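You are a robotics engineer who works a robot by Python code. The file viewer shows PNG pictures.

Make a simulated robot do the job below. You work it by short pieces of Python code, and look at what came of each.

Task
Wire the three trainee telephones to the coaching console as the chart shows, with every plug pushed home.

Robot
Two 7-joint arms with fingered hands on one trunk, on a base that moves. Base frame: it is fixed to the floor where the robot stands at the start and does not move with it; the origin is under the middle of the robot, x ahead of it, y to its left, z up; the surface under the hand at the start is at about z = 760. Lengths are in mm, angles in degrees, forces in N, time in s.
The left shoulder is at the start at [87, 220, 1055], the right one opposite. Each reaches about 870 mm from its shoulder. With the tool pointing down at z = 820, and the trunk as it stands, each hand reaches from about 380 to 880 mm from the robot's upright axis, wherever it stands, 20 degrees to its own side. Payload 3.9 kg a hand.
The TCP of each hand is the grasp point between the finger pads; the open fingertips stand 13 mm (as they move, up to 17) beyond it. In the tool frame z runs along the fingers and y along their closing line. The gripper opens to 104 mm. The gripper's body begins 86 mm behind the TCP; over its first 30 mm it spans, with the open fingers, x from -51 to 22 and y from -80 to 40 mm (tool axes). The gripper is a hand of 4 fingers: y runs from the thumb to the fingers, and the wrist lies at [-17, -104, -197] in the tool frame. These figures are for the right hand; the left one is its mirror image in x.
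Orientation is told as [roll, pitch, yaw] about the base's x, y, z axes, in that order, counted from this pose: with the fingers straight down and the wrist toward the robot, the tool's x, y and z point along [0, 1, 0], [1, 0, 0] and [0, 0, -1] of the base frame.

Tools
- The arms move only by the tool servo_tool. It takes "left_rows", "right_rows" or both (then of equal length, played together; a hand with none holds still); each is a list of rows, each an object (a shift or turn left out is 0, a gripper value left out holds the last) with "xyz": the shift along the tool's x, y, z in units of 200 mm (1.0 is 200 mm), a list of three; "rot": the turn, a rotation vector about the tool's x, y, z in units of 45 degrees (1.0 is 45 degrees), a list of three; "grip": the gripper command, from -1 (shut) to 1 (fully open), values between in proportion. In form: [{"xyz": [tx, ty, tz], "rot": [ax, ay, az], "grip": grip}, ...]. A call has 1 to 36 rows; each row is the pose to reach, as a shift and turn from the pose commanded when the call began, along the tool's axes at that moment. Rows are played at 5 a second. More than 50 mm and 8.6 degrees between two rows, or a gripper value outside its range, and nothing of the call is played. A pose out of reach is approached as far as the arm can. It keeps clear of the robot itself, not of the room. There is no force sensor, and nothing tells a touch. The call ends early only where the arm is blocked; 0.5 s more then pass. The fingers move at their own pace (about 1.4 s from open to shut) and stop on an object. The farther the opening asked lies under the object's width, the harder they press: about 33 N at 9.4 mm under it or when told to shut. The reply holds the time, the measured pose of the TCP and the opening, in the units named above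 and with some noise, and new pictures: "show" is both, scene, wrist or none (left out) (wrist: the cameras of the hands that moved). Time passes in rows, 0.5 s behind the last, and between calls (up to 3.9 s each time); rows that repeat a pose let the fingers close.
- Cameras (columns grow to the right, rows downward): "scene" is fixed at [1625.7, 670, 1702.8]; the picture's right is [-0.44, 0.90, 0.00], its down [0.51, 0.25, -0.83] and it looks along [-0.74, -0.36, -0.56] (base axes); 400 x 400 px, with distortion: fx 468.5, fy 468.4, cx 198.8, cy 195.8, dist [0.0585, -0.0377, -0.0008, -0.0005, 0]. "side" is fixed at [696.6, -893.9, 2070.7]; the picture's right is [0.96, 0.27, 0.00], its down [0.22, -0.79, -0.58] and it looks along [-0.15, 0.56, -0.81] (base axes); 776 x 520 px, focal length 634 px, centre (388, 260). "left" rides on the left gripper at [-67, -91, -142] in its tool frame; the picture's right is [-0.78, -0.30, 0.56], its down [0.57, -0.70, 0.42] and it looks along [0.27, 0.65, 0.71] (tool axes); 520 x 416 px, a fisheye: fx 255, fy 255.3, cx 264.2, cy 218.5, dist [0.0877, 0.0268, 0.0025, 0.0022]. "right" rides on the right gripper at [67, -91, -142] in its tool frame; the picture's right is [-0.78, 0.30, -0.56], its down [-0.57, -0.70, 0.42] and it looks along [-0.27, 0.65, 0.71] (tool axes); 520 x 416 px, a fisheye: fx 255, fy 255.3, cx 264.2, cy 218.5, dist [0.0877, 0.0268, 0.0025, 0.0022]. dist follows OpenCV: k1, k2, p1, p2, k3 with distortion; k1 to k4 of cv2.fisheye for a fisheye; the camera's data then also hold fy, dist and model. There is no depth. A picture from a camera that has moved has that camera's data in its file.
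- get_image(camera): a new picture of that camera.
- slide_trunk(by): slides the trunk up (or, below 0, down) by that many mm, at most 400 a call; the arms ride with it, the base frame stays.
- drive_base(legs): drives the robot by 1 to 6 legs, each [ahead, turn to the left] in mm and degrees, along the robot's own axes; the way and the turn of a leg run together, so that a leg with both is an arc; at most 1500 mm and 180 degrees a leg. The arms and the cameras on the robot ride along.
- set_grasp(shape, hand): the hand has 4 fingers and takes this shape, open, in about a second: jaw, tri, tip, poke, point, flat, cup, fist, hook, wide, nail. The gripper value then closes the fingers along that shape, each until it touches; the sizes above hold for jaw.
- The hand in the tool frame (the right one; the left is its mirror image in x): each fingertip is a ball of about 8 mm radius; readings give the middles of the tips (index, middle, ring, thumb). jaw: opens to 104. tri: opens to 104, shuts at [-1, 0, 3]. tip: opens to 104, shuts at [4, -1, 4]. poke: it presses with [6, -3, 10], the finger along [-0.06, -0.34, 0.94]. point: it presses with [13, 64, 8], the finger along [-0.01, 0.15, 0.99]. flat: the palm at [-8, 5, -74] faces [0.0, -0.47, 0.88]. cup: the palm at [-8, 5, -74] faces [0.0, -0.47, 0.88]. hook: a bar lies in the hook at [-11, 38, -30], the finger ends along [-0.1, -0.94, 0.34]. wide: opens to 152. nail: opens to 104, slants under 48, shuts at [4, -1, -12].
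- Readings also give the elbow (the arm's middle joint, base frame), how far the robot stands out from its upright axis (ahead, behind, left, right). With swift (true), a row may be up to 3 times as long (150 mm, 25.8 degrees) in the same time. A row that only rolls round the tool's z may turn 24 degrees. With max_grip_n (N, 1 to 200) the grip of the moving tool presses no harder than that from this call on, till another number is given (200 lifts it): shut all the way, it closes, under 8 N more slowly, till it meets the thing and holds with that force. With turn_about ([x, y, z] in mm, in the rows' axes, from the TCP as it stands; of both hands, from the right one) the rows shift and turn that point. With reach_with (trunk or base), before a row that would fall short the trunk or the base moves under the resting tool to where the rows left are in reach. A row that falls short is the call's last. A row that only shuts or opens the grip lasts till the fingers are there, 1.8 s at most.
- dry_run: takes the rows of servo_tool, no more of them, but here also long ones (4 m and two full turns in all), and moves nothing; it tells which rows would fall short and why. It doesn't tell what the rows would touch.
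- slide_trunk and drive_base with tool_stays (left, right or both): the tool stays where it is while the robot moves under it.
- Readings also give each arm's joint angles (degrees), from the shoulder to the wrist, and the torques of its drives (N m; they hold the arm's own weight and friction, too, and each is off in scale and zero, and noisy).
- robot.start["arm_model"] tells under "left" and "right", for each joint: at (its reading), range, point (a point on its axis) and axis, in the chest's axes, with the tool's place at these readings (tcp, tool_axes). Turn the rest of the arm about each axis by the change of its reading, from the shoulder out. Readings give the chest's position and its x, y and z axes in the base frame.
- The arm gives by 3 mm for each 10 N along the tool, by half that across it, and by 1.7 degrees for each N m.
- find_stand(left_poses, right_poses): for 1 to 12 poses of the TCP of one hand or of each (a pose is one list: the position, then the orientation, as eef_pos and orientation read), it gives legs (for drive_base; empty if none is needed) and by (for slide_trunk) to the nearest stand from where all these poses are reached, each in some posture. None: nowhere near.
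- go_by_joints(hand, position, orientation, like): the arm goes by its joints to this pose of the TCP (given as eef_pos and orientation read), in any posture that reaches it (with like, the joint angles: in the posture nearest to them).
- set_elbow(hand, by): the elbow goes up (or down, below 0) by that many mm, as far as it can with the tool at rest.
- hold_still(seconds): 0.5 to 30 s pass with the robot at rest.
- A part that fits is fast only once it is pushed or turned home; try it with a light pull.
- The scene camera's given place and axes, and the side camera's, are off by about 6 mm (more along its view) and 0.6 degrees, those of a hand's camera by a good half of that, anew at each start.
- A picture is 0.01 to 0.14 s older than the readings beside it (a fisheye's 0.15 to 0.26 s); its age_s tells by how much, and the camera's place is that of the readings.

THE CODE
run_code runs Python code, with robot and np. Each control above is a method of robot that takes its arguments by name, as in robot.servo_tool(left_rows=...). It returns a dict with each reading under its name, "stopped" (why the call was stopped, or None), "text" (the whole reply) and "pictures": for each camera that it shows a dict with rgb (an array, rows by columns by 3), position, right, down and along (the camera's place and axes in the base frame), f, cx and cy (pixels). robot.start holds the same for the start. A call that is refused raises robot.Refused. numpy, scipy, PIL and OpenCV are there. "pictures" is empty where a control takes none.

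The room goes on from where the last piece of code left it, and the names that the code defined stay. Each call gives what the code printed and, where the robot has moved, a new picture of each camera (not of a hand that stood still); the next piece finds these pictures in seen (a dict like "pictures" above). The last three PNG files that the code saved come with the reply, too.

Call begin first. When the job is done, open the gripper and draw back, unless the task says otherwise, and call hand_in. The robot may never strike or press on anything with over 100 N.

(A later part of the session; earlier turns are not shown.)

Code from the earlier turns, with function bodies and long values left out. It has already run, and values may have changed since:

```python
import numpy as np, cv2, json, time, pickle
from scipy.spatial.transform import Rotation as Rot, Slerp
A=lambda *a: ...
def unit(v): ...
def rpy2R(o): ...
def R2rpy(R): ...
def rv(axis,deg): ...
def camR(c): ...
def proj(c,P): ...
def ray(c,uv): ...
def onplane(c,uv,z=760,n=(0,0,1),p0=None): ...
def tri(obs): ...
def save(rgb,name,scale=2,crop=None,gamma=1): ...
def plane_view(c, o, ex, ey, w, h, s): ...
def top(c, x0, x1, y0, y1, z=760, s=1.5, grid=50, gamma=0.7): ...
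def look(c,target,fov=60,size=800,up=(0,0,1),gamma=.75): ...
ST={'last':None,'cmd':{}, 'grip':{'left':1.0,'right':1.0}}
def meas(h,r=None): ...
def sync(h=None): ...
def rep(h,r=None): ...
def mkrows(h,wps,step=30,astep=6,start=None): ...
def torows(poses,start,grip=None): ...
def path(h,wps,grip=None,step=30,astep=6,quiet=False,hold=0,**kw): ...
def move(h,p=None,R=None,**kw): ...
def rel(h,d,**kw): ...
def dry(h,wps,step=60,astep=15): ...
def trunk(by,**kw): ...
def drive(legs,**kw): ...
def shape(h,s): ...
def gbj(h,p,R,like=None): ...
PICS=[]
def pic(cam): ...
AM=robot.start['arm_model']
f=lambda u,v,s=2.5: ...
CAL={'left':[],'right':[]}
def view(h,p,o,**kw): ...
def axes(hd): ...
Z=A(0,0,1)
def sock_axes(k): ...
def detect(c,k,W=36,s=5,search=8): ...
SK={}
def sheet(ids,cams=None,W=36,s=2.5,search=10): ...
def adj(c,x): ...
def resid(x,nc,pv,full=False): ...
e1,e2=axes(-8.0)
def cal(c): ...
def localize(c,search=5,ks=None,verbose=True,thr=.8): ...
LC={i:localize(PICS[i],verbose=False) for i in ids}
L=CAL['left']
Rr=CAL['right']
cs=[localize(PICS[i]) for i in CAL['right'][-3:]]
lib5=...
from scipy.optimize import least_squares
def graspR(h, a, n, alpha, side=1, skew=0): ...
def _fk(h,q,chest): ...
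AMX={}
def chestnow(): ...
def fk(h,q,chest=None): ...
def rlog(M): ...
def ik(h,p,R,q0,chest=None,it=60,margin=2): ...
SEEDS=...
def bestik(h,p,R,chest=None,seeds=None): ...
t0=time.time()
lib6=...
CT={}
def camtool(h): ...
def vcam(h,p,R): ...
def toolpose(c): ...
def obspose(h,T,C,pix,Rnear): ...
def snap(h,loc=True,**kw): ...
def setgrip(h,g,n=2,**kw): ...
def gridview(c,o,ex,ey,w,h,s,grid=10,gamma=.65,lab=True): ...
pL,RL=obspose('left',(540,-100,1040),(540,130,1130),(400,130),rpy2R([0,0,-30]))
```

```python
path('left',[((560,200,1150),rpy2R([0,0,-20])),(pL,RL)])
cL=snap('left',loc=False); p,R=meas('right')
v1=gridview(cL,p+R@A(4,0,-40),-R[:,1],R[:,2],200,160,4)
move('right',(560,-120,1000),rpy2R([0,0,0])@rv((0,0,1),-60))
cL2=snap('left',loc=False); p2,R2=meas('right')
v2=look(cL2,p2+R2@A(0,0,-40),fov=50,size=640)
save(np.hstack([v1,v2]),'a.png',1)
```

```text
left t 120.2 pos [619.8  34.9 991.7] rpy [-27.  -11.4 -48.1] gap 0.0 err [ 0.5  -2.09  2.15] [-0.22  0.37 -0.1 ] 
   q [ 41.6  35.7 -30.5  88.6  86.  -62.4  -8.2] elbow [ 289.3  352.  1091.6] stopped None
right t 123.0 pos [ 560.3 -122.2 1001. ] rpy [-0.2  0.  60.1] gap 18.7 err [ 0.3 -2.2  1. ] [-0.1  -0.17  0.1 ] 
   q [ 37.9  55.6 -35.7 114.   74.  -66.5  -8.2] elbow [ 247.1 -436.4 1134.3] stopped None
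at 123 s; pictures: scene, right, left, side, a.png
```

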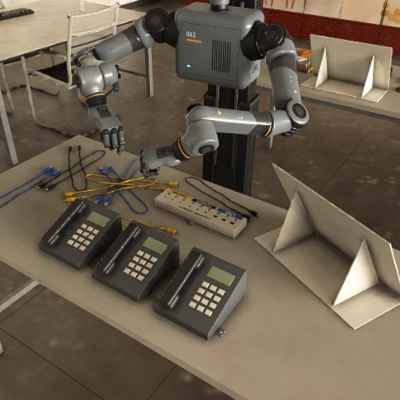

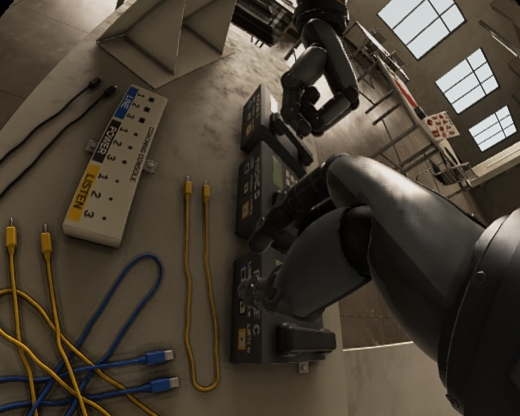

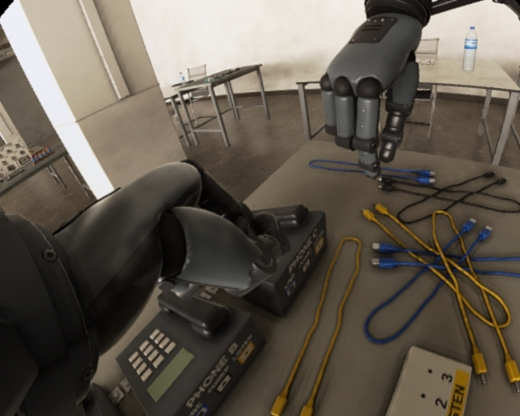

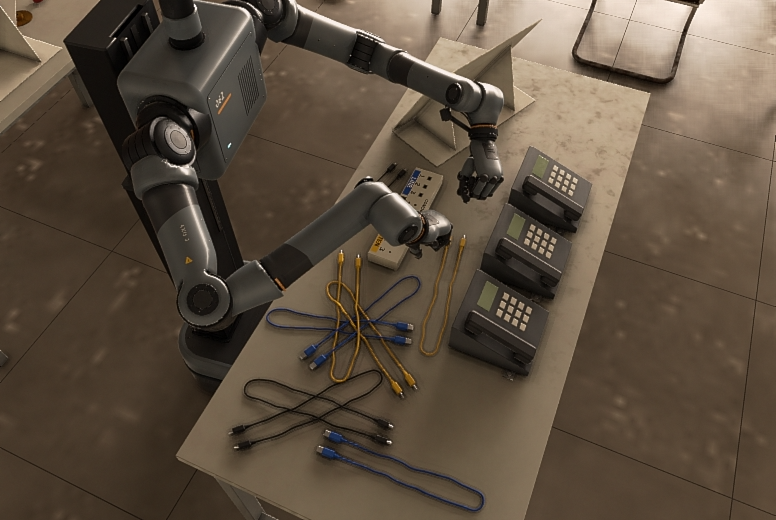

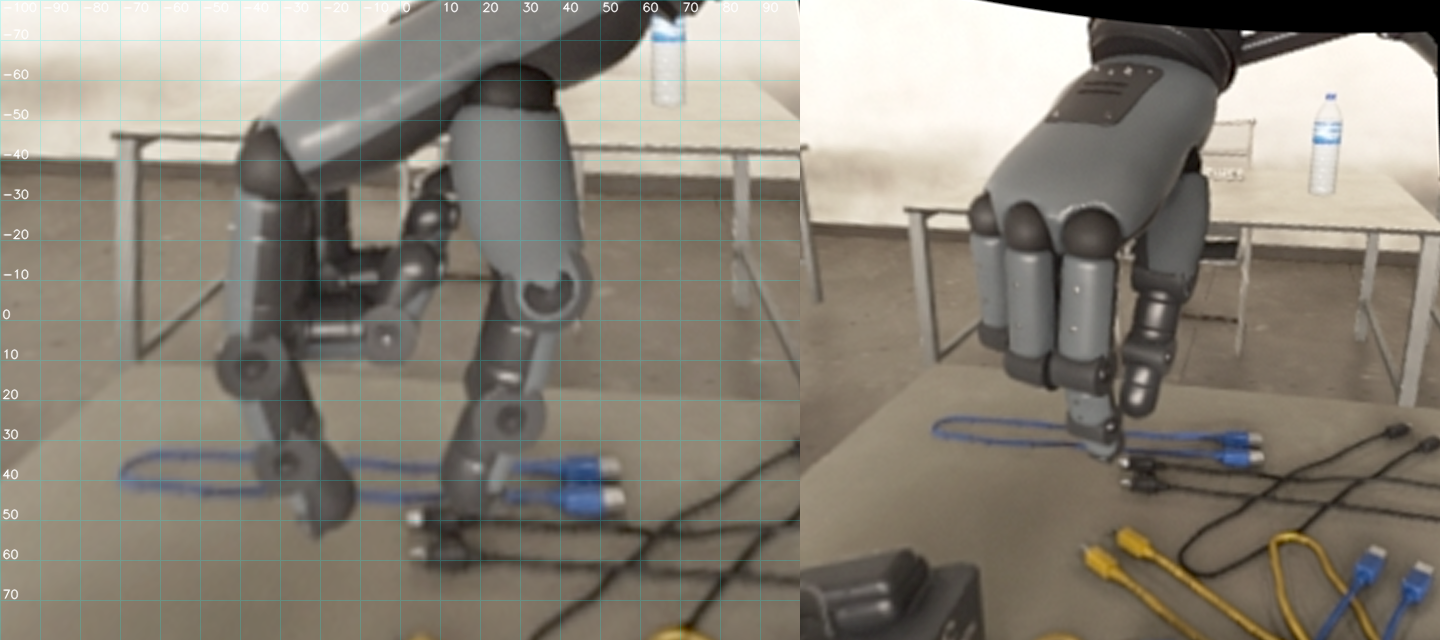

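```python
path('left',[((560,150,1150),rpy2R([0,0,-20])),((480,230,1220),rpy2R([0,0,-10]))])
c=LC[L[7]]
v1=gridview(c,SK['BP'],-e2,-Z,220,200,3,grid=20)
v2=gridview(LC[Rr[2]],SK['KP2'],-e2,-e1,380,200,3,grid=20)
save(np.hstack([v1,v2]),'a.png',1)
c0=cal(PICS[0]); cp=snap('left',loc=False)
save(np.hstack([c0['rgb'],cp['rgb']]),'b.png',1.5)
```

```text
left t 126.3 pos [ 480.8  228.1 1219.9] rpy [-0.1  0.1 -9.8] gap 0.0 err [ 0.8 -1.9 -0.1] [-0.08  0.12  0.2 ] 
   q [ 35.2  72.8  -1.5 136.6  76.2 -97.2  47.1] elbow [ 200.3  479.4 1211.6] stopped None
at 127 s; pictures: scene, left, side, a.png, b.png
```

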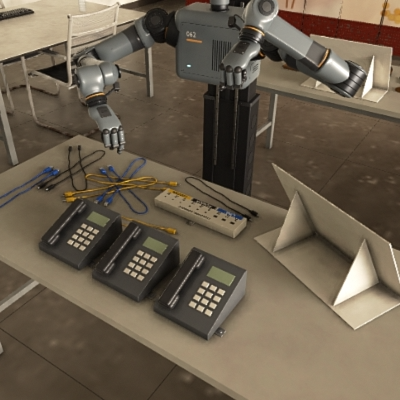

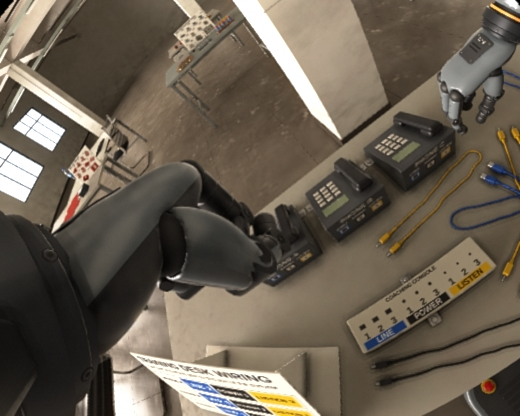

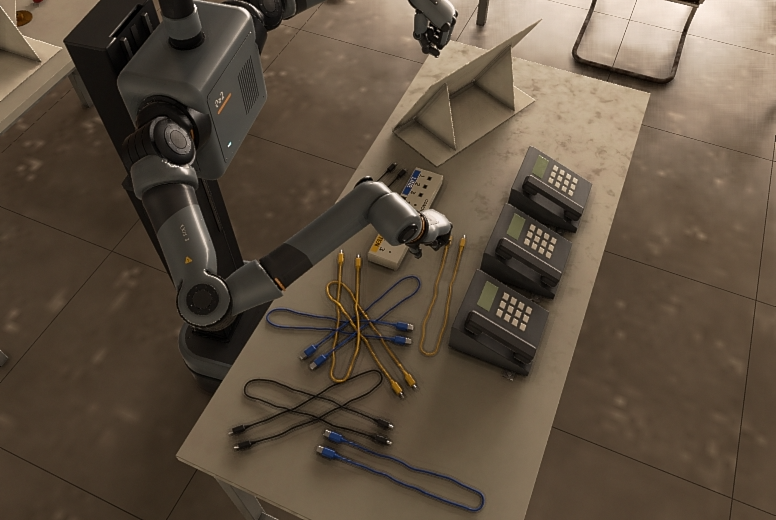

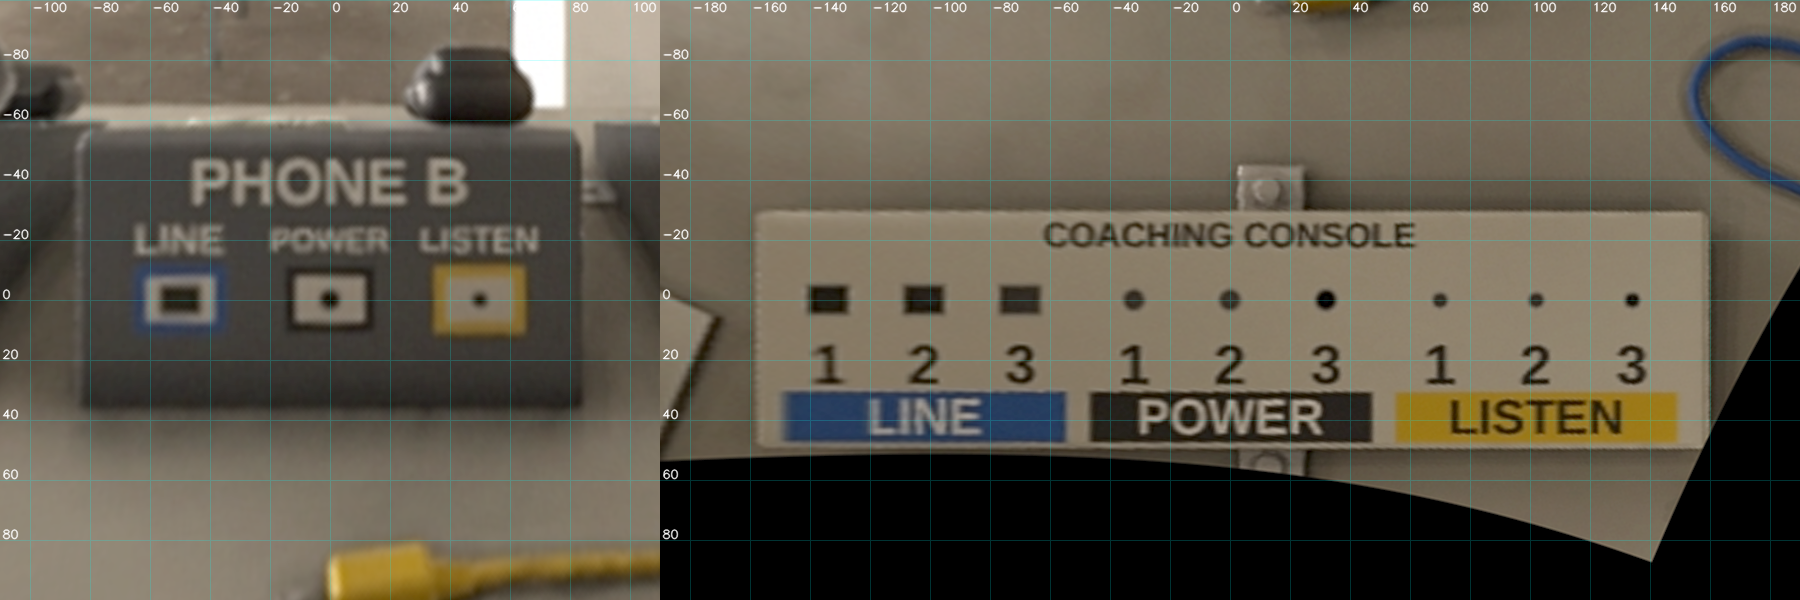

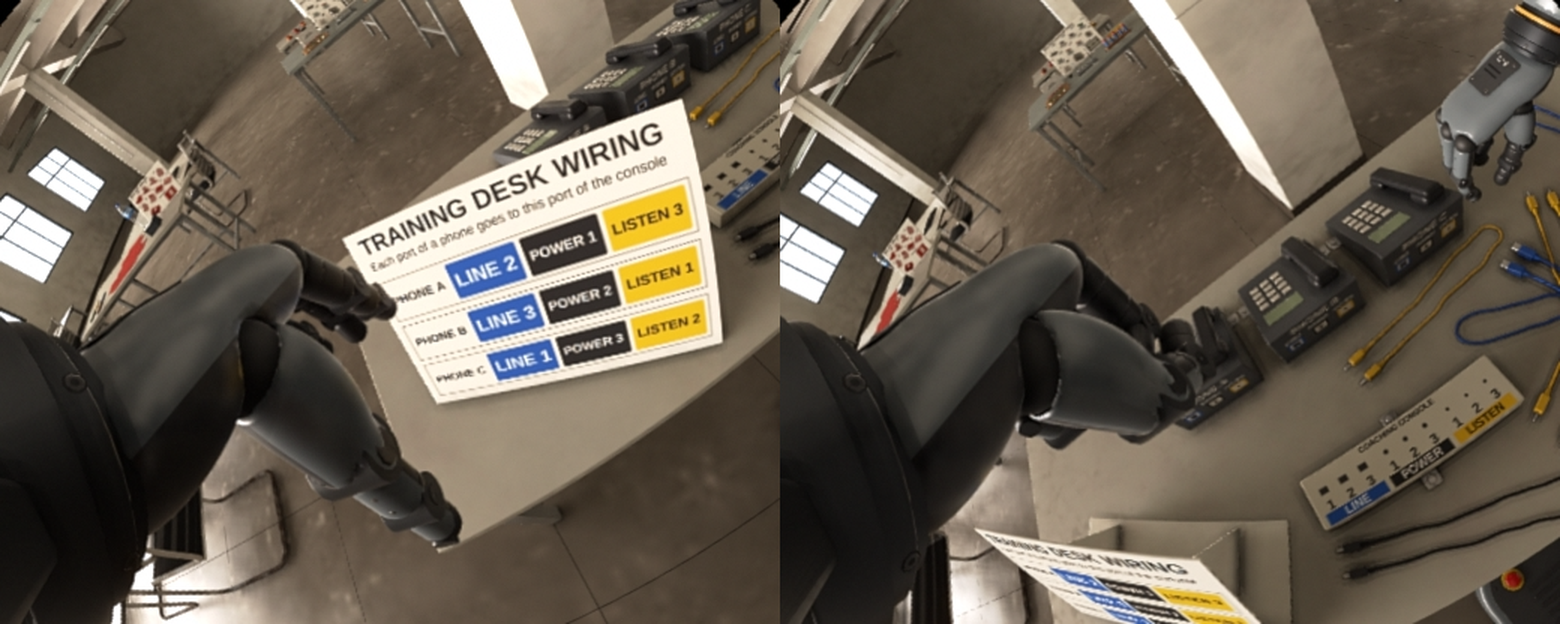

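```python
TL=tri([(c0,f(343,238,1.5)),(cp,f(195,530,1.5))]); print(TL)
TR=onplane(c0,f(682,99,1.5),TL[0][2]); BL=onplane(c0,f(438,403,1.5),764); BR=onplane(c0,f(722,343,1.5),764)
RR_=onplane(cp,f(1287-780,520,1.5),763); RL_=onplane(cp,f(1090-780,519,1.5),763)
print(TR,BL,BR,RR_,RL_)
CHART=A([TL[0],TR,BL,BR,RR_,RL_])
lib7=r'''
from scipy.spatial import ConvexHull
def boxpts(o,l1,l2,l3): return A([A(o)+a*e1+b*e2+c*Z for a in l1 for b in l2 for c in l3])
OBST={'chart':CHART,'console':boxpts(SK['KP2'],(-50,30),(-160,160),(-35,0))}
for ph in 'ABC':
    OBST['phone'+ph]=boxpts(SK[ph+'P'],(0,200),(-86,86),(-40,58)); OBST['hs'+ph]=boxpts(SK[ph+'P'],(5,200),(-80,-25),(40,100))
HULL={k:ConvexHull(v).equations for k,v in OBST.items()}
HANDP=A([[8,18,4,9],[9,28,-6,9],[10,37,-28,10],[12,35,-55,10],[12,33,-80,12],[0,-18,3,9],[0,-28,-16,10],[0,-37,-48,13],[3,-30,-80,18],[-11,33,-35,10],[-11,3,-35,9],[-33,33,-42,10],[-32,3,-43,9],[-37,30,-80,13],[-15,0,-105,35],[-17,-35,-120,38],[-17,-70,-155,42],[-17,-104,-197,55],[67,-91,-142,26],[55,-105,-160,26]])
def spheres(h,p,R,pts=None):
    H=HANDP[:,:3]*(A(1,1,1) if h=='right' else A(-1,1,1)); P=H@R.T+p; r=HANDP[:,3]; nm=['hand%d'%i for i in range(len(r))]
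    if pts is not None:
        t=np.linspace(0,1,8)[:,None]
        P=np.vstack([P,pts[3]+(pts[5]-pts[3])*t,pts[1]+(pts[3]-pts[1])*t]); r=np.r_[r,60,55,np.full(6,48),np.full(8,58)]; nm+=['fore']*8+['upper']*8
    return P,r,nm
def clear(h,p,R,pts=None,skip=(),other=None):
    P,r,nm=spheres(h,p,R,pts); out={}
    for k,E in HULL.items():
        D=P@E[:,:3].T+E[:,3]; d=D.max(1)-r; i=d.argmin(); out[k]=(round(d[i]),nm[i])
    d=P[:,2]-760-r; d[[0,1,5]]=99; i=d.argmin(); out['table']=(round(d[i]),nm[i])
    o='left' if h=='right' else 'right'
    if other is None: other=(*meas(o),fk(o,ST['last'][o+'_joint angles'])[2])
    P2,r2,nm2=spheres(o,*other); D=np.linalg.norm(P[:,None]-P2[None],axis=2)-r[:,None]-r2[None]; i,j=np.unravel_index(D.argmin(),D.shape); out['other']=(round(D[i,j]),nm[i]+'/'+nm2[j])
    return {k:v for k,v in out.items() if k not in skip}
def sim(h,wps,q0=None,start=None,lim=40,chest=None):
    q=A(q0 if q0 is not None else ST['last'][h+'_joint angles']); worst={}; me=0; mm=999
    for p,R in mkrows(h,wps,40,10,start):
        q,e,m,pts=ik(h,p,R,q,chest,it=16); me=max(me,e); mm=min(mm,m)
        for k,v in clear(h,p,R,pts).items():
            if k not in worst or v[0]<worst[k][0]: worst[k]=v
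    print('sim',h,'maxerr %.0f minmargin %.0f'%(me,mm),'q',np.round(q),{k:v for k,v in worst.items() if v[0]<lim})
    return q
def now(h,lim=40):
    print(h,'clear',{k:v for k,v in clear(h,*meas(h),fk(h,ST['last'][h+'_joint angles'])[2]).items() if v[0]<lim})
def PIN(h): return A(4 if h=='right' else -4,0,3.5)
def dirv(hd): return axes(hd)[0]
def settle(h,p,R,n=2,tol=.35,**kw):
    # bring the MEASURED pose to p,R
    for i in range(n):
        pm,Rm=meas(h); pc,Rc=ST['cmd'][h]
        if np.linalg.norm(pm-p)<tol and np.degrees(np.linalg.norm(rlog(R@Rm.T)))<.4: break
        move(h,pc+(p-pm),R@Rm.T@Rc,quiet=True,hold=1,**kw)
'''
open('lib7.py','w').write(lib7); exec(lib7)
for sk in (16,-16):
    R=graspR('right',dirv(90),Z,55,1,sk); print(sk,R@unit(A(8,28,1)),R2rpy(R))
Rg=graspR('right',dirv(90),Z,55,1,16)
pg=A(587,87,769)-Rg@PIN('right')
sim('right',[(pg+A(0,0,100),Rg),(pg,Rg)])
dry('right',[(pg+A(0,0,100),Rg),(pg,Rg)])
```

```text
(array([ 686.79,  709.37, 1028.37]), [0.89, 0.73])
[ 457.94  364.57 1028.37] [567.89 795.12 764.  ] [335.42 444.24 764.  ] [497.3  337.05 763.  ] [724.2  693.44 763.  ]
16 [ 1.    0.02 -0.03] [ 33.94   9.1  -13.22]
-16 [0.85 0.45 0.28] [33.94 -9.1  13.22]
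sim right maxerr 0 minmargin 30 q [ 30.  15. -60.  75.   7. -43.  98.] {'console': (32, 'hand15'), 'table': (11, 'hand11')}
8 every row is in reach
right fingertips at the last pose, as now bent (base frame): [[605.0, 85.0, 768.0], [580.0, 46.0, 802.0], [572.0, 27.0, 799.0], [568.0, 86.0, 770.0]]
at 127 s; pictures: scene, side
```

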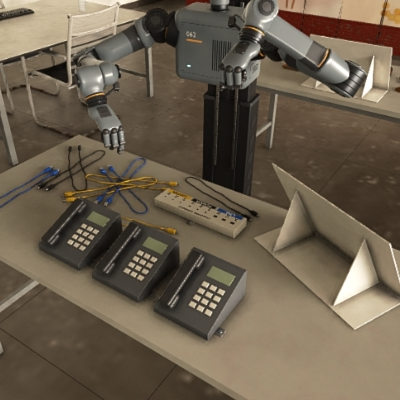

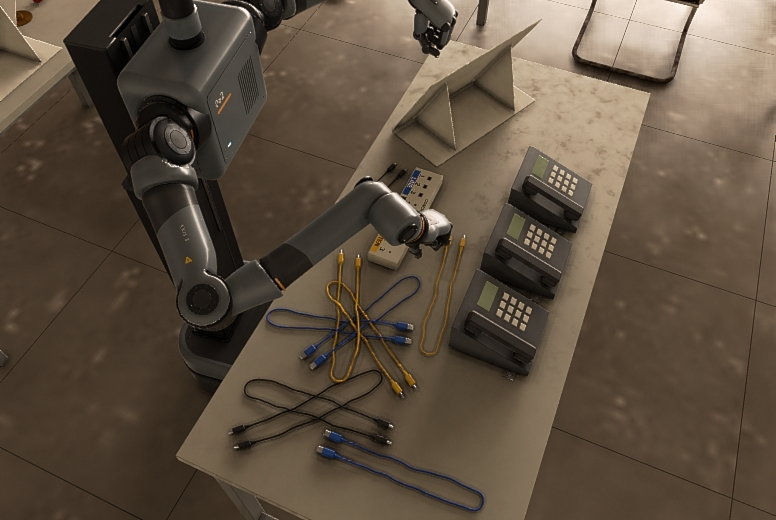

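```python
path('right',[(pg+A(0,0,100),Rg),(pg+A(0,0,20),Rg)])
settle('right',pg+A(0,0,20),Rg); rep('right'); now('right')
for C,pix,o in [((560,230,900),(440,150),(0,-20,-50)),((540,220,920),(420,130),(0,-20,-40)),((500,200,930),(420,150),(0,-20,-30))]:
    pL,RL=obspose('left',(587,95,770),C,pix,rpy2R(o)); print(pL,R2rpy(RL))
    sim('left',[((540,170,1100),rpy2R([0,0,-30])),(pL,RL)])
```

```text
right t 130.6 pos [587.6  80.4 788.9] rpy [ 33.8   9.3 -13.4] gap 18.7 err [ 1.7  -1.44 -0.76] [-0.09  0.23 -0.16] 
   q [ 25.6  11.5 -51.6  77.7   6.1 -47.4  88.9] elbow [ 219.5 -246.   995.2] stopped None
right t 132.0 pos [585.3  83.2 789.6] rpy [ 33.8   9.2 -12.8] gap 18.7 err [ 0.51 -1.03 -0.28] [-0.15 -0.06  0.08] 
   q [ 26.7  12.5 -53.2  78.1   7.  -47.3  90.2] elbow [ 223.8 -251.2  999.1] stopped None
right clear {'table': (31, 'hand11')}
[698.32 187.39 782.87] [  4.4  -12.57 -51.  ]
sim left maxerr 0 minmargin 8 q [ 42.  36. -47.  59.  92. -34. -52.] {'chart': (-18, 'fore'), 'phoneA': (-7, 'hand14'), 'hsA': (-7, 'hand14'), 'phoneB': (-18, 'hand2'), 'table': (22, 'hand6')}
[671.04 216.54 787.77] [  7.06  -2.64 -43.15]
sim left maxerr 0 minmargin 8 q [ 38.  44. -54.  74.  63. -34. -15.] {'chart': (-13, 'fore'), 'phoneA': (2, 'hand13'), 'hsA': (4, 'hand13'), 'phoneB': (5, 'hand14'), 'table': (32, 'hand6')}
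[636.01 226.84 805.71] [  8.45  -5.9  -29.53]
sim left maxerr 0 minmargin 8 q [ 26.  49. -49.  89.  32. -34.  19.] {'chart': (0, 'fore'), 'phoneA': (27, 'hand11'), 'hsA': (32, 'hand11'), 'phoneB': (34, 'hand9')}
at 132 s; pictures: scene, right, side
```

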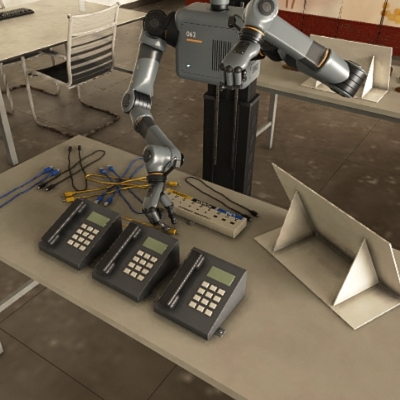

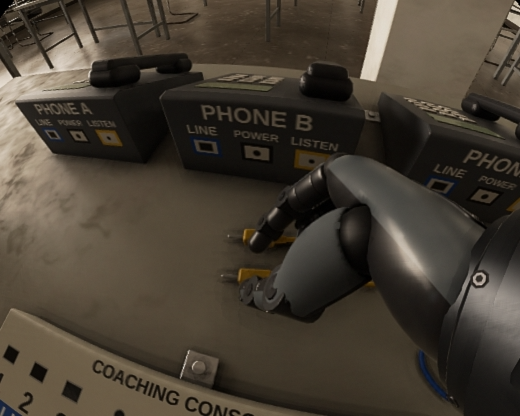

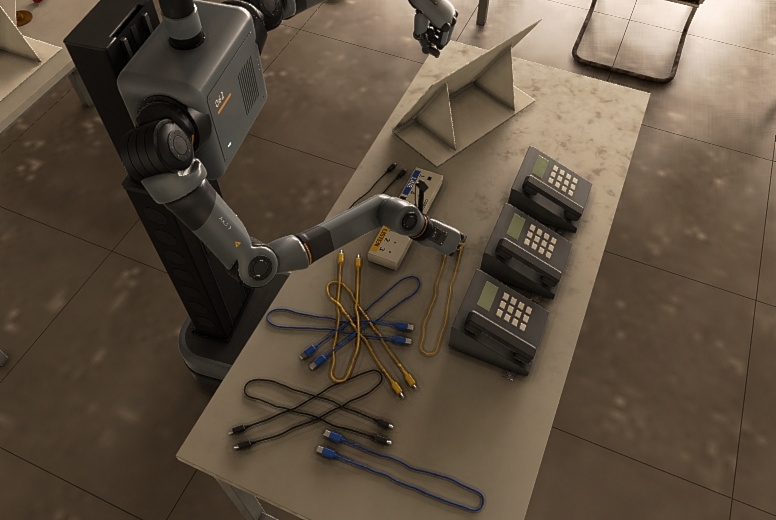

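```python
lib8=r'''
from scipy.optimize import minimize
PD={'Y':dict(L=26,W=12,H=12,nl=15,nw=3.5,nh=3.5,rnd=True),'P':dict(L=26,W=12,H=12,nl=11,nw=5.5,nh=5.5,rnd=True),'L':dict(L=26,W=15,H=12,nl=12,nw=11.7,nh=8,rnd=False)}
def plugR(a,n=Z):
    a=unit(a); n=unit(A(n)-a*(A(n)@a)); return np.array([a,np.cross(n,a),n]).T
def plug_edges(t):
    d=PD[t]; E=[]
    def box(x0,x1,w,h):
        V=[A(x,y*w/2,z*h/2) for x in (x0,x1) for y in(-1,1) for z in(-1,1)]
        for i in range(8):
            for j in range(i):
                if bin(i^j).count('1')==1: E.append((V[i],V[j]))
    box(-d['L'],0,d['W'],d['H'])
    if d['rnd']: E.append((A(0,0,0),A(d['nl'],0,0)))
    else: box(0,d['nl'],d['nw'],d['nh'])
    E.append((A(-d['L'],0,0),A(-d['L']-12,0,0)))
    return E
class Zoom:
    # a pinhole close-up of picture c about point T; s px per mm at T's distance
    def __init__(s_,c,T,w=70,s=8,up=None,gamma=.6,h=None):
        o=A(c['position']); d=unit(A(T)-o); up=-A(c['down']) if up is None else A(up)
        h=h or w; ex=unit(np.cross(d,up)); ey=np.cross(d,ex); s_.__dict__.update(c=c,T=A(T),o=o,d=d,ex=ex,ey=ey,w=w,h=h,s=s)
        im=plane_view(c,T,ex,ey,w,h,s); im=(im/255.)**gamma; hi=np.percentile(im,99.5)
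        s_.im=np.ascontiguousarray((255*np.clip(im/max(hi,.5),0,1)).astype(np.uint8))
    def px(s_,P):
        v=A(P)-s_.o; q=s_.o+v*((s_.T-s_.o)@s_.d)/(v@s_.d)-s_.T
        return A((q@s_.ex+s_.w/2)*s_.s-.5,(q@s_.ey+s_.h/2)*s_.s-.5)
    def pt(s_,u,v): return s_.T+((u+.5)/s_.s-s_.w/2)*s_.ex+((v+.5)/s_.s-s_.h/2)*s_.ey
    def ob(s_,u,v): return (s_.c,proj(s_.c,s_.pt(u,v)))
    def line(s_,P,Q,col=(0,255,255)):
        a,b=s_.px(P)*16,s_.px(Q)*16; cv2.line(s_.im,(int(a[0]),int(a[1])),(int(b[0]),int(b[1])),col,1,cv2.LINE_AA,4)
    def ball(s_,P,r,col=(255,0,255)):
        a=s_.px(P)*16; k=np.linalg.norm(s_.T-s_.o)/np.linalg.norm(A(P)-s_.o); cv2.circle(s_.im,(int(a[0]),int(a[1])),int(r*k*s_.s*16),col,1,cv2.LINE_AA,4)
    def plug(s_,t,p,R,col=(0,255,255)):
        for a,b in plug_edges(t): s_.line(p+R@a,p+R@b,col)
        if PD[t]['rnd']: s_.ball(p+R@A(PD[t]['nl']-PD[t]['nw']/2,0,0),PD[t]['nw']/2,col)
        return s_
    def tips(s_,h,pose,tips=None):
        tp=A(tips or ST['last'][h+'_fingertips'])
        for i in (0,3): s_.ball(pose[0]+pose[1]@tp[i],8)
        return s_
def freepix(h,uv):
    u=uv[0] if h=='left' else 528-uv[0]; v=uv[1]
    return min(u-25,500-u,v-20,396-v,max(u-305,165-v+(u-200)*.35 if u>200 else 140-v))
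def findobs(h,T,pref,dist=170,wdir=1.,minclear=35,tries=6,q0=None,other=None,seed=0,minz=40,verbose=True):
    o='left' if h=='right' else 'right'; T=A(T); pref=unit(pref); ch=chestnow(); rg=A(AM[h]['range'])
    if other is None: other=(*meas(o),fk(o,ST['last'][o+'_joint angles'])[2])
    P2,r2,_=spheres(o,*other); qn=A(q0 if q0 is not None else ST['last'][h+'_joint angles']); rs=np.random.RandomState(seed)
    c0=vcam(h,A(0,0,0),np.eye(3)); pc=CT[h][0]; far=np.linalg.norm(P2-T,axis=1)>r2+8
    def res(q):
        p,R,pts,_=_fk(h,q,ch); P,r,nm=spheres(h,p,R,pts); C=p+R@pc; d=np.linalg.norm(C-T); u=(C-T)/d
        out=[(d-dist)/60,*(wdir*(u-pref)/.25)]
        out.append(max(0,25-freepix(h,proj(c0,R.T@(T-p))))/8)
        for k,E in HULL.items(): out.append(max(0,minclear+5+(15 if k=='chart' else 0)-((P@E[:,:3].T+E[:,3]).max(1)-r).min())/4)
        out.append(max(0,minz+5-(P[:,2]-760-r).min())/4)
        out.append(max(0,minclear+10-(np.linalg.norm(P[:,None]-P2[None],axis=2)-r[:,None]-r2[None]).min())/4)
        tt=np.clip((P2-T)@u,0,d); los=np.linalg.norm(P2-T-tt[:,None]*u,axis=1)-r2
        out.append(max(0,3-los[far].min())/4)
        Pl=(P[:28]-ch[0])@ch[1]; out.append(max(0,30-(np.maximum(Pl[:,0]-130,abs(Pl[:,1])-170)-r[:28]).min())/5)
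        return np.r_[out,np.maximum(0,18-np.minimum(q-rg[:,0],rg[:,1]-q))/4,(q-qn)/150]
    best=None
    for i in range(tries):
        s=least_squares(res,np.clip(qn+(i>0)*rs.randn(7)*25,rg[:,0]+5,rg[:,1]-5),max_nfev=50,x_scale=20)
        if best is None or s.cost<best.cost: best=s
    q=best.x; p,R,pts,_=_fk(h,q,ch); C=p+R@pc
    if verbose: print('obs',h,'cost %.1f'%best.cost,'q',np.round(q),'cam',np.round(C),'d %.0f'%np.linalg.norm(C-T),'dir',unit(C-T),'pix',np.round(proj(c0,R.T@(T-p))),{k:v for k,v in clear(h,p,R,pts,other=other).items() if v[0]<50})
    return q
def simq(h,q1,q0=None,lim=45,verbose=True):
    q0=A(q0 if q0 is not None else ST['last'][h+'_joint angles']); worst={}
    for t in np.linspace(0,1,max(5,int(np.abs(q1-q0).max()/4))):
        p,R,pts,_=fk(h,q0+(q1-q0)*t)
        for k,v in clear(h,p,R,pts).items():
            if k not in worst or v[0]<worst[k][0]: worst[k]=v
    if verbose: print('simq',h,{k:v for k,v in worst.items() if v[0]<lim})
    return min(v[0] for v in worst.values())
def goq(h,q,minc=20):
    q=A(q); m=simq(h,q,verbose=False)
    if m<minc: simq(h,q); raise RuntimeError('path too near')
    p,R,_,_=fk(h,q); return gbj(h,p,R,like=q)
'''
open('lib8.py','w').write(lib8); exec(lib8)
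c=snap('right'); tp=toolpose(c); print(tp[0]-meas('right')[0])
PL=(A(586.7,102.7,766),plugR(dirv(90.5)))
z=Zoom(c,A(587,90,775),w=90,s=8); z0=z.im.copy(); z.plug('Y',*PL).tips('right',tp)
q=findobs('left',(587,95,770),(0,.85,.5),dist=180); simq('left',q)
save(np.hstack([z0,z.im]),'a.png',1)
```

```text
loc right ['KL2', 'KL3', 'AL', 'AP', 'AY', 'BL', 'BP', 'BY', 'CL', 'CP'] shift [0.95 1.86 0.73] [-0.02  0.01  0.1 ] rms 0.13
[0.76 0.4  1.52]
obs left cost 16.3 q [-24.  91. -10. 121. 145. -52.  -1.] cam [ 313.  343. 1072.] d 477 dir [-0.57  0.52  0.63] pix [197.  83.] {}
simq left {'chart': (17, 'hand16')}
at 132 s; pictures: scene, side, a.png
```

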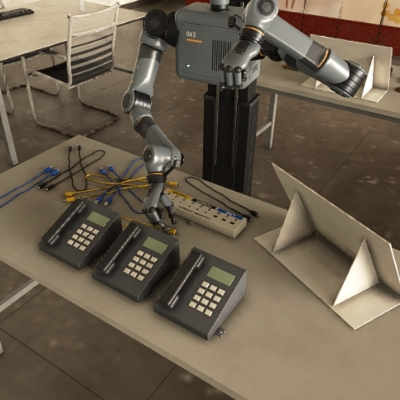

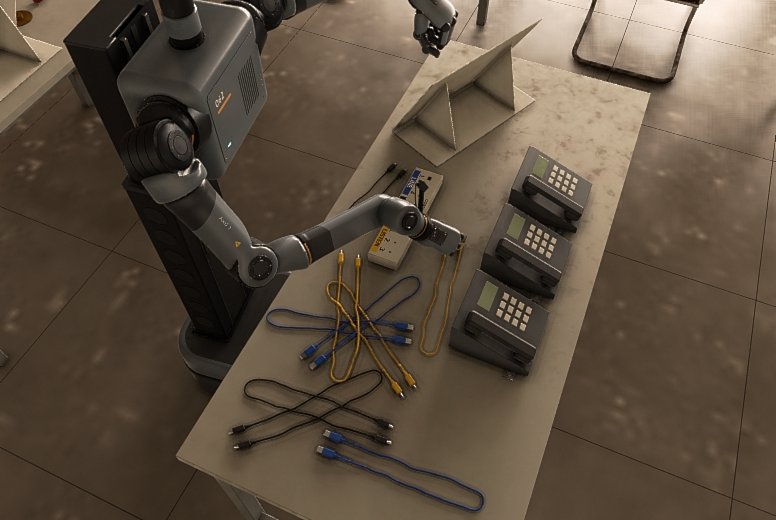

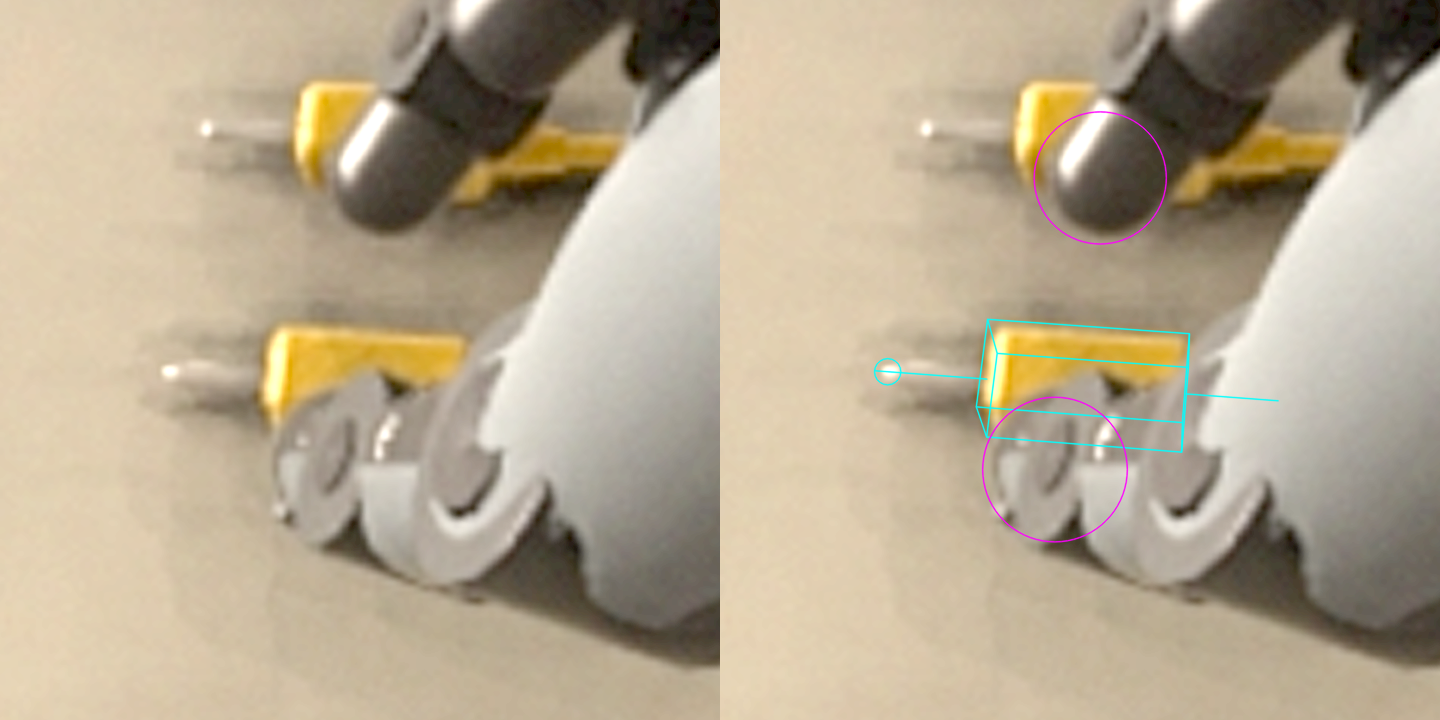

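```python
def vfix(h,p,R,c=None,**kw):
    # correct by the camera-derived tool pose
    c=c or snap(h,verbose=False); pt,Rt=toolpose(c); pc,Rc=ST['cmd'][h]
    print('vfix d',p-pt,np.degrees(rlog(R@Rt.T)))
    move(h,pc+(p-pt),R@Rt.T@Rc,quiet=True,hold=1,**kw)
pg=PL[0]+PL[1]@A(-15,0,2.5)-Rg@PIN('right')
vfix('right',pg+A(0,0,6),Rg,c,step=8)
for dz in (3,1,0):
    vfix('right',pg+A(0,0,dz),Rg); r=ST['last']; print(r['right_fingertips'][0],r['right_fingertips'][3],r['right_joint torques'])
c=snap('right'); tp=toolpose(c); print(tp[0]-pg)
z=Zoom(c,A(587,90,768),w=80,s=8); z0=z.im.copy(); z.plug('Y',*PL).tips('right',tp)
save(np.hstack([z0,z.im]),'a.png',1)
```

```text
vfix d [ -0.43  -1.15 -16.15] [ 0.09  0.01 -0.22]
vfix d [ 0.21 -0.34 -2.58] [ 0.06 -0.   -0.23]
[8.2, 17.2, 4.1] [0.1, -19.6, 2.8] [12.88, -2.35, 4.24, 5.84, -1.22, 0.56, -0.16]
vfix d [-0.09 -0.37 -2.69] [-0.37 -0.2   0.28]
[8.0, 15.7, 3.9] [0.1, -19.6, 2.8] [10.16, -1.81, 3.19, 4.43, -0.75, -0.12, -0.18]
vfix d [ 0.03 -0.23 -3.33] [-0.06  0.36  0.24]
[7.9, 16.5, 3.8] [0.1, -19.6, 2.8] [8.29, -1.04, 2.95, 3.31, -0.32, -0.47, -0.17]
loc right ['KL2', 'KL3', 'AL', 'AP', 'AY', 'BL', 'BP', 'BY', 'CL', 'CP'] shift [ 0.81 -0.58 -1.39] [0.11 0.02 0.08] rms 0.14
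[0.47 0.28 2.81]
at 137 s; pictures: scene, right, side, a.png
```

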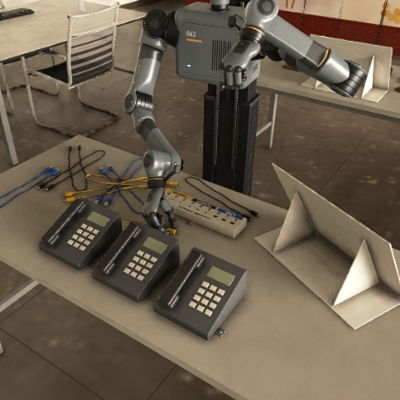

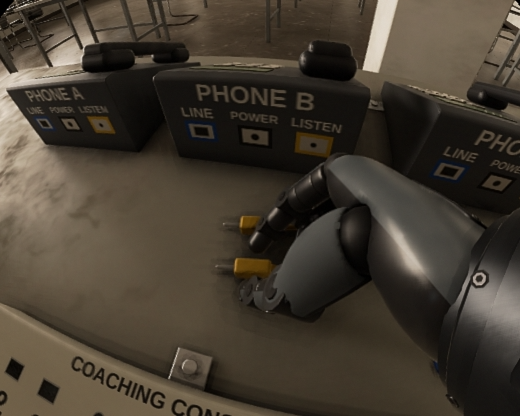

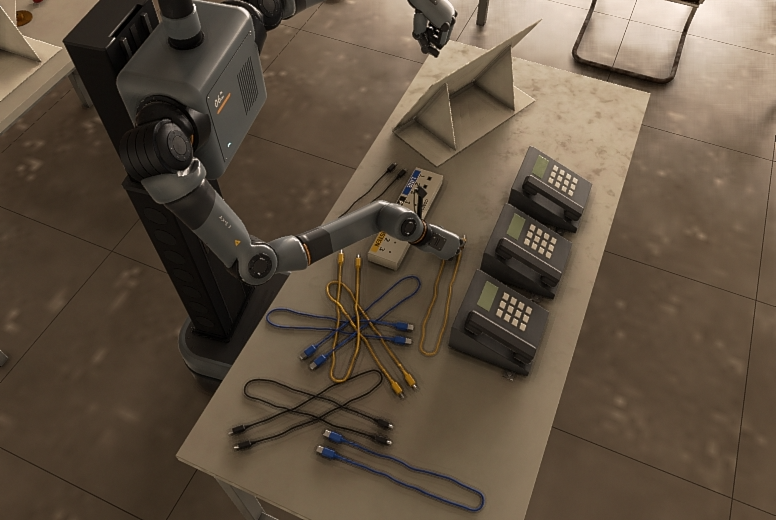

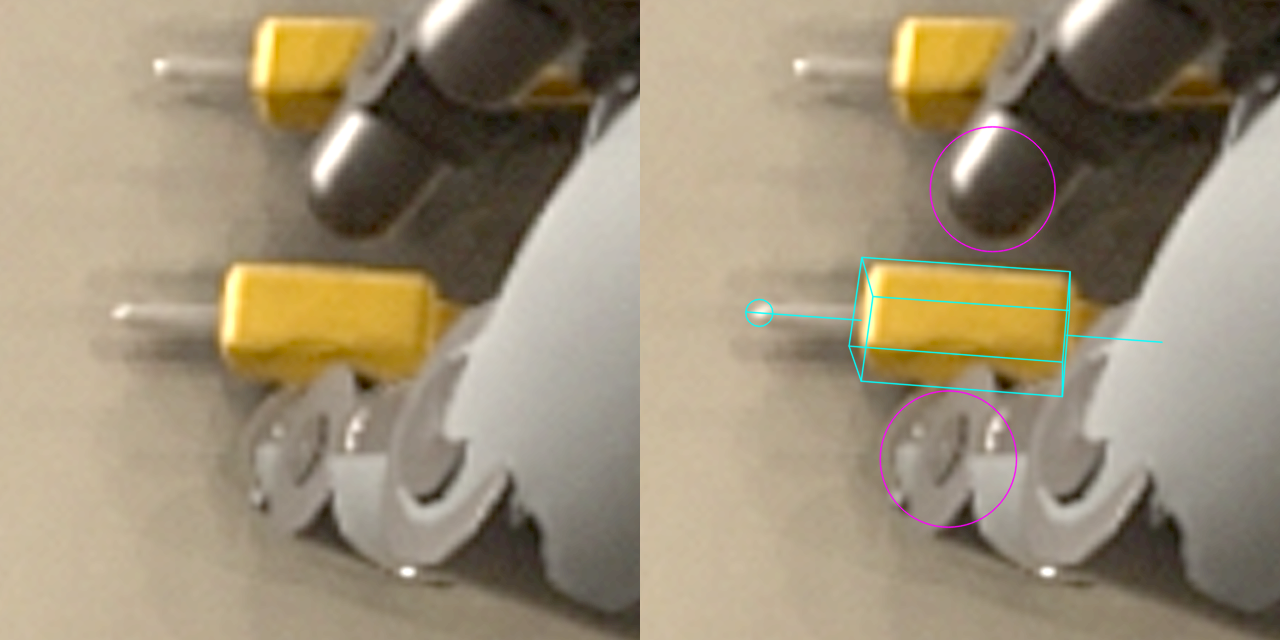

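```python
rel('right',(0,0,5.5),hold=1); print(ST['last']['right_joint torques'])
c=snap('right'); tp=toolpose(c); print(tp[0]-pg)
lib9=r'''
def colmap(c,t):
    g=c['rgb'].astype(float); R_,G_,B_=g[...,0],g[...,1],g[...,2]
    if t=='Y': return np.clip(((R_-B_)/(R_+12)-.33)/.42,0,1)
    if t=='L': return np.clip(((B_-R_)/(B_+R_+20)+.06)/.30,0,1)
def hullsd(poly,pts):
    E=ConvexHull(poly).equations; return (pts@E[:,:2].T+E[:,2]).max(1)
def rbox(L,W,H,r):
    V=[]
    for sx,x in((1,0),(-1,-L)):
        for y in(-1,1):
            for z in(-1,1):
                cc=A(x-sx*r,y*(W/2-r),z*(H/2-r))
                for d in((1,0,0),(0,1,0),(0,0,1),(.707,.707,0),(.707,0,.707),(0,.707,.707)): V.append(cc+r*A(d)*A(sx,y,z))
    return A(V)
'''
open('lib9.py','w').write(lib9); exec(lib9)
views=[LC[i] for i in (L[0],L[1],L[3],L[4],L[5],L[7],Rr[1],Rr[2],Rr[3],Rr[4],Rr[5],Rr[6])]
def fitdims(views,t,p0,hd0,dims):
    data=[]
    for c in views:
        R=plugR(dirv(hd0)); poly=proj(c,rbox(*dims,1)@R.T+p0); lo=np.floor(poly.min(0)-4).astype(int); hi=np.ceil(poly.max(0)+4).astype(int)
        if lo.min()<0 or hi[0]>519 or hi[1]>415: continue
        U,V=np.meshgrid(np.arange(lo[0],hi[0]),np.arange(lo[1],hi[1])); pts=np.stack([U.ravel(),V.ravel()],1).astype(float)
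        cab=proj(c,A([p0+R@A(-dims[0]-s,0,0) for s in range(0,20,2)])); px=np.linalg.norm(c['position']-p0)/255
        m=(hullsd(poly,pts)<3.5)&(np.linalg.norm(pts[:,None]-cab[None],axis=2).min(1)>5/px)
        pts=pts[m]; data.append((c,pts,colmap(c,t)[pts[:,1].astype(int),pts[:,0].astype(int)]))
    def res(x):
        R=plugR(dirv(x[3])); V=rbox(x[4],x[5],x[6],1.5)@R.T+x[:3]
        return np.concatenate([1/(1+np.exp(hullsd(proj(c,V),pts)/.5))-y for c,pts,y in data])
    s=least_squares(res,np.r_[p0,hd0,dims],loss='soft_l1',f_scale=.2,diff_step=None); print(len(data),s.x,np.sqrt((s.fun**2).mean())); return s.x
fitdims(views,'Y',A(586.7,102.7,766),90.5,(26,12,12))
fitdims(views,'Y',A(623,103,766),90.5,(26,12,12))
fitdims(cs+[LC[Rr[0]],LC[Rr[1]],LC[Rr[7]],LC[L[4]]],'L',A(547,-185,766),8,(26,15,12))
fitdims(cs+[LC[Rr[0]],LC[Rr[1]],LC[Rr[7]],LC[L[4]]],'L',A(552,-223,766),4,(26,15,12))
```

```text
right t 138.3 pos [585.2  81.2 772.4] rpy [ 33.9   9.1 -12.9] gap 18.8 err [ 0.68 -0.94  1.77] [ 0.2  -0.34 -0.11] 
   q [ 26.1  11.5 -53.3  74.6   5.9 -44.3  90.2] elbow [ 220.8 -246.6  994.7] stopped None
[11.81, -2.38, 3.94, 4.74, -1.14, 0.16, -0.19]
loc right ['KL2', 'KL3', 'AL', 'AP', 'AY', 'BL', 'BP', 'BY', 'CL', 'CP'] shift [-0.88  1.32  0.03] [-0.   -0.04  0.02] rms 0.14
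[-0.28 -0.43  3.55]
11 [586.4  101.21 767.96  89.63  26.2   12.62  10.38] 0.10055756442718887
12 [622.6  101.62 767.64  89.23  26.14  12.55  10.48] 0.10368434664535035
7 [ 547.5  -185.4   768.84    7.09   25.25   14.85   12.18] 0.12653718008566672
7 [ 552.53 -222.11  767.76    5.41   25.65   15.6    11.  ] 0.12903754018501118
at 139 s; pictures: scene, side
```

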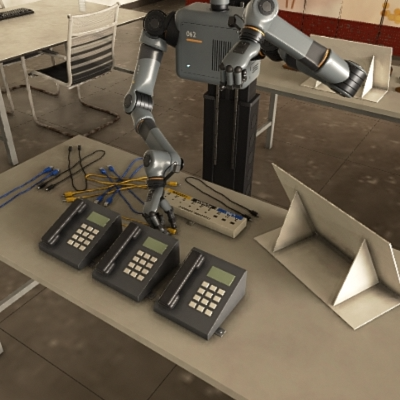

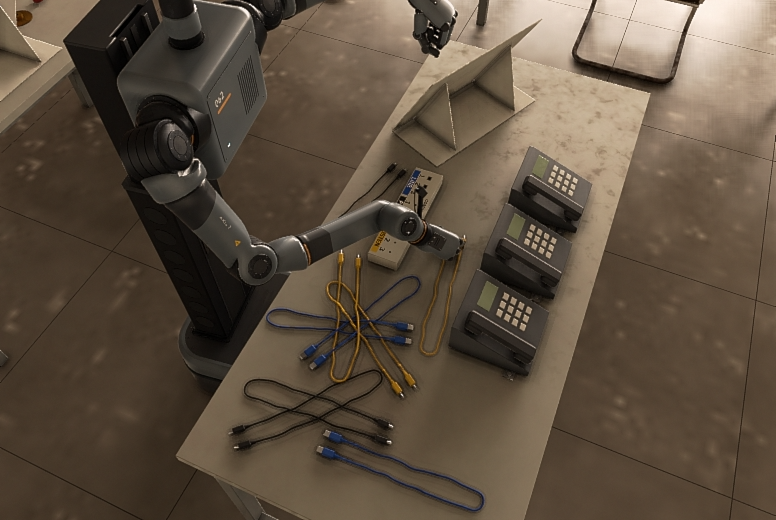

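```python
lib10=r'''
TZ=762.5
PD['Y'].update(W=12.4,H=10.6,nl=15); PD['L'].update(W=15,H=11.5)
def PF_(h,gap=12):
    s=1 if h=='right' else -1
    u=unit(A(s*7.9,gap+16,1.2)); w=unit(Z-u*(Z@u)); i=s*np.cross(u,w); return np.array([i,u,w]).T
def graspR(h,a,n,alpha=55,side=1,gap=12):
    a=unit(a); n=unit(A(n)-a*(A(n)@a)); al=np.radians(alpha); s=1 if h=='right' else -1
    w=np.cos(al)*a-np.sin(al)*n; i=side*(np.sin(al)*a+np.cos(al)*n); u=s*np.cross(w,i)
    return np.array([i,u,w]).T@np.linalg.inv(PF_(h,gap))
def PIN(h): return A(4 if h=='right' else -4,-.8,3.4)
def tq(h,n=1):
    T=[]
    for i in range(n):
        if i: ST['last']=robot.hold_still(seconds=.5)
        T.append(ST['last'][h+'_joint torques'])
    return np.mean(T,0)
def force(h,t0,t1=None):
    # force of the room on the hand, from the change of the drive torques
    t1=tq(h) if t1 is None else t1; p,R,pts,axs=fk(h,ST['last'][h+'_joint angles']); J=np.cross(axs,p-pts)/1000
    W=1/A(1,1,.6,.6,.25,.2,.15)
    return -np.linalg.lstsq(J*W[:,None],(t1-t0)*W,rcond=None)[0]
'''
open('lib10.py','w').write(lib10); exec(lib10)
PL=(A(586.4,101.3,767.8),plugR(dirv(89.6)))
Rg=graspR('right',PL[1][:,0],Z,55)
pin=PL[0]+PL[1]@A(-15,0,0); pin[2]=770.7
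pg=pin-Rg@PIN('right')
vfix('right',pg+A(0,0,3),Rg,c); vfix('right',pg+A(0,0,2.5),Rg); t0=tq('right')
for i in range(3):
    rel('right',(0,0,-1.2),quiet=True,hold=1); c=snap('right',verbose=False); print(toolpose(c)[0]-pg,force('right',t0))
r=setgrip('right',-1,n=6,max_grip_n=8); print(r['right_finger_gap'],r['right_fingertips'])
c=snap('right'); tp=toolpose(c); print(tp[0]-pg)
z=Zoom(c,A(587,90,768),w=80,s=8); z0=z.im.copy(); z.plug('Y',*PL).tips('right',tp)
save(np.hstack([z0,z.im]),'a.png',1)
```

```text
vfix d [ 0.36 -1.08  1.42] [ 0.12 -2.06 -1.82]
vfix d [0.25 0.19 0.22] [-0.08 -0.39  0.01]
[0.44 0.19 1.46] [ 0.93  0.88 -0.85]
[-0.31 -0.24  1.05] [2.99 1.21 1.04]
[ 0.1  -0.52  0.93] [5.07 1.59 1.16]
7.1 [[6.6, 8.9, 4.3], [-11.2, -3.0, -55.9], [-30.1, -5.7, -63.1], [-0.4, -14.3, 3.6]]
loc right ['KL3', 'AL', 'AP', 'AY', 'BL', 'BP', 'BY', 'CL', 'CP'] shift [-1.29  0.41  1.33] [0.01 0.   0.09] rms 0.16
[-1.02  0.88  1.41]
at 147 s; pictures: scene, right, side, a.png
```

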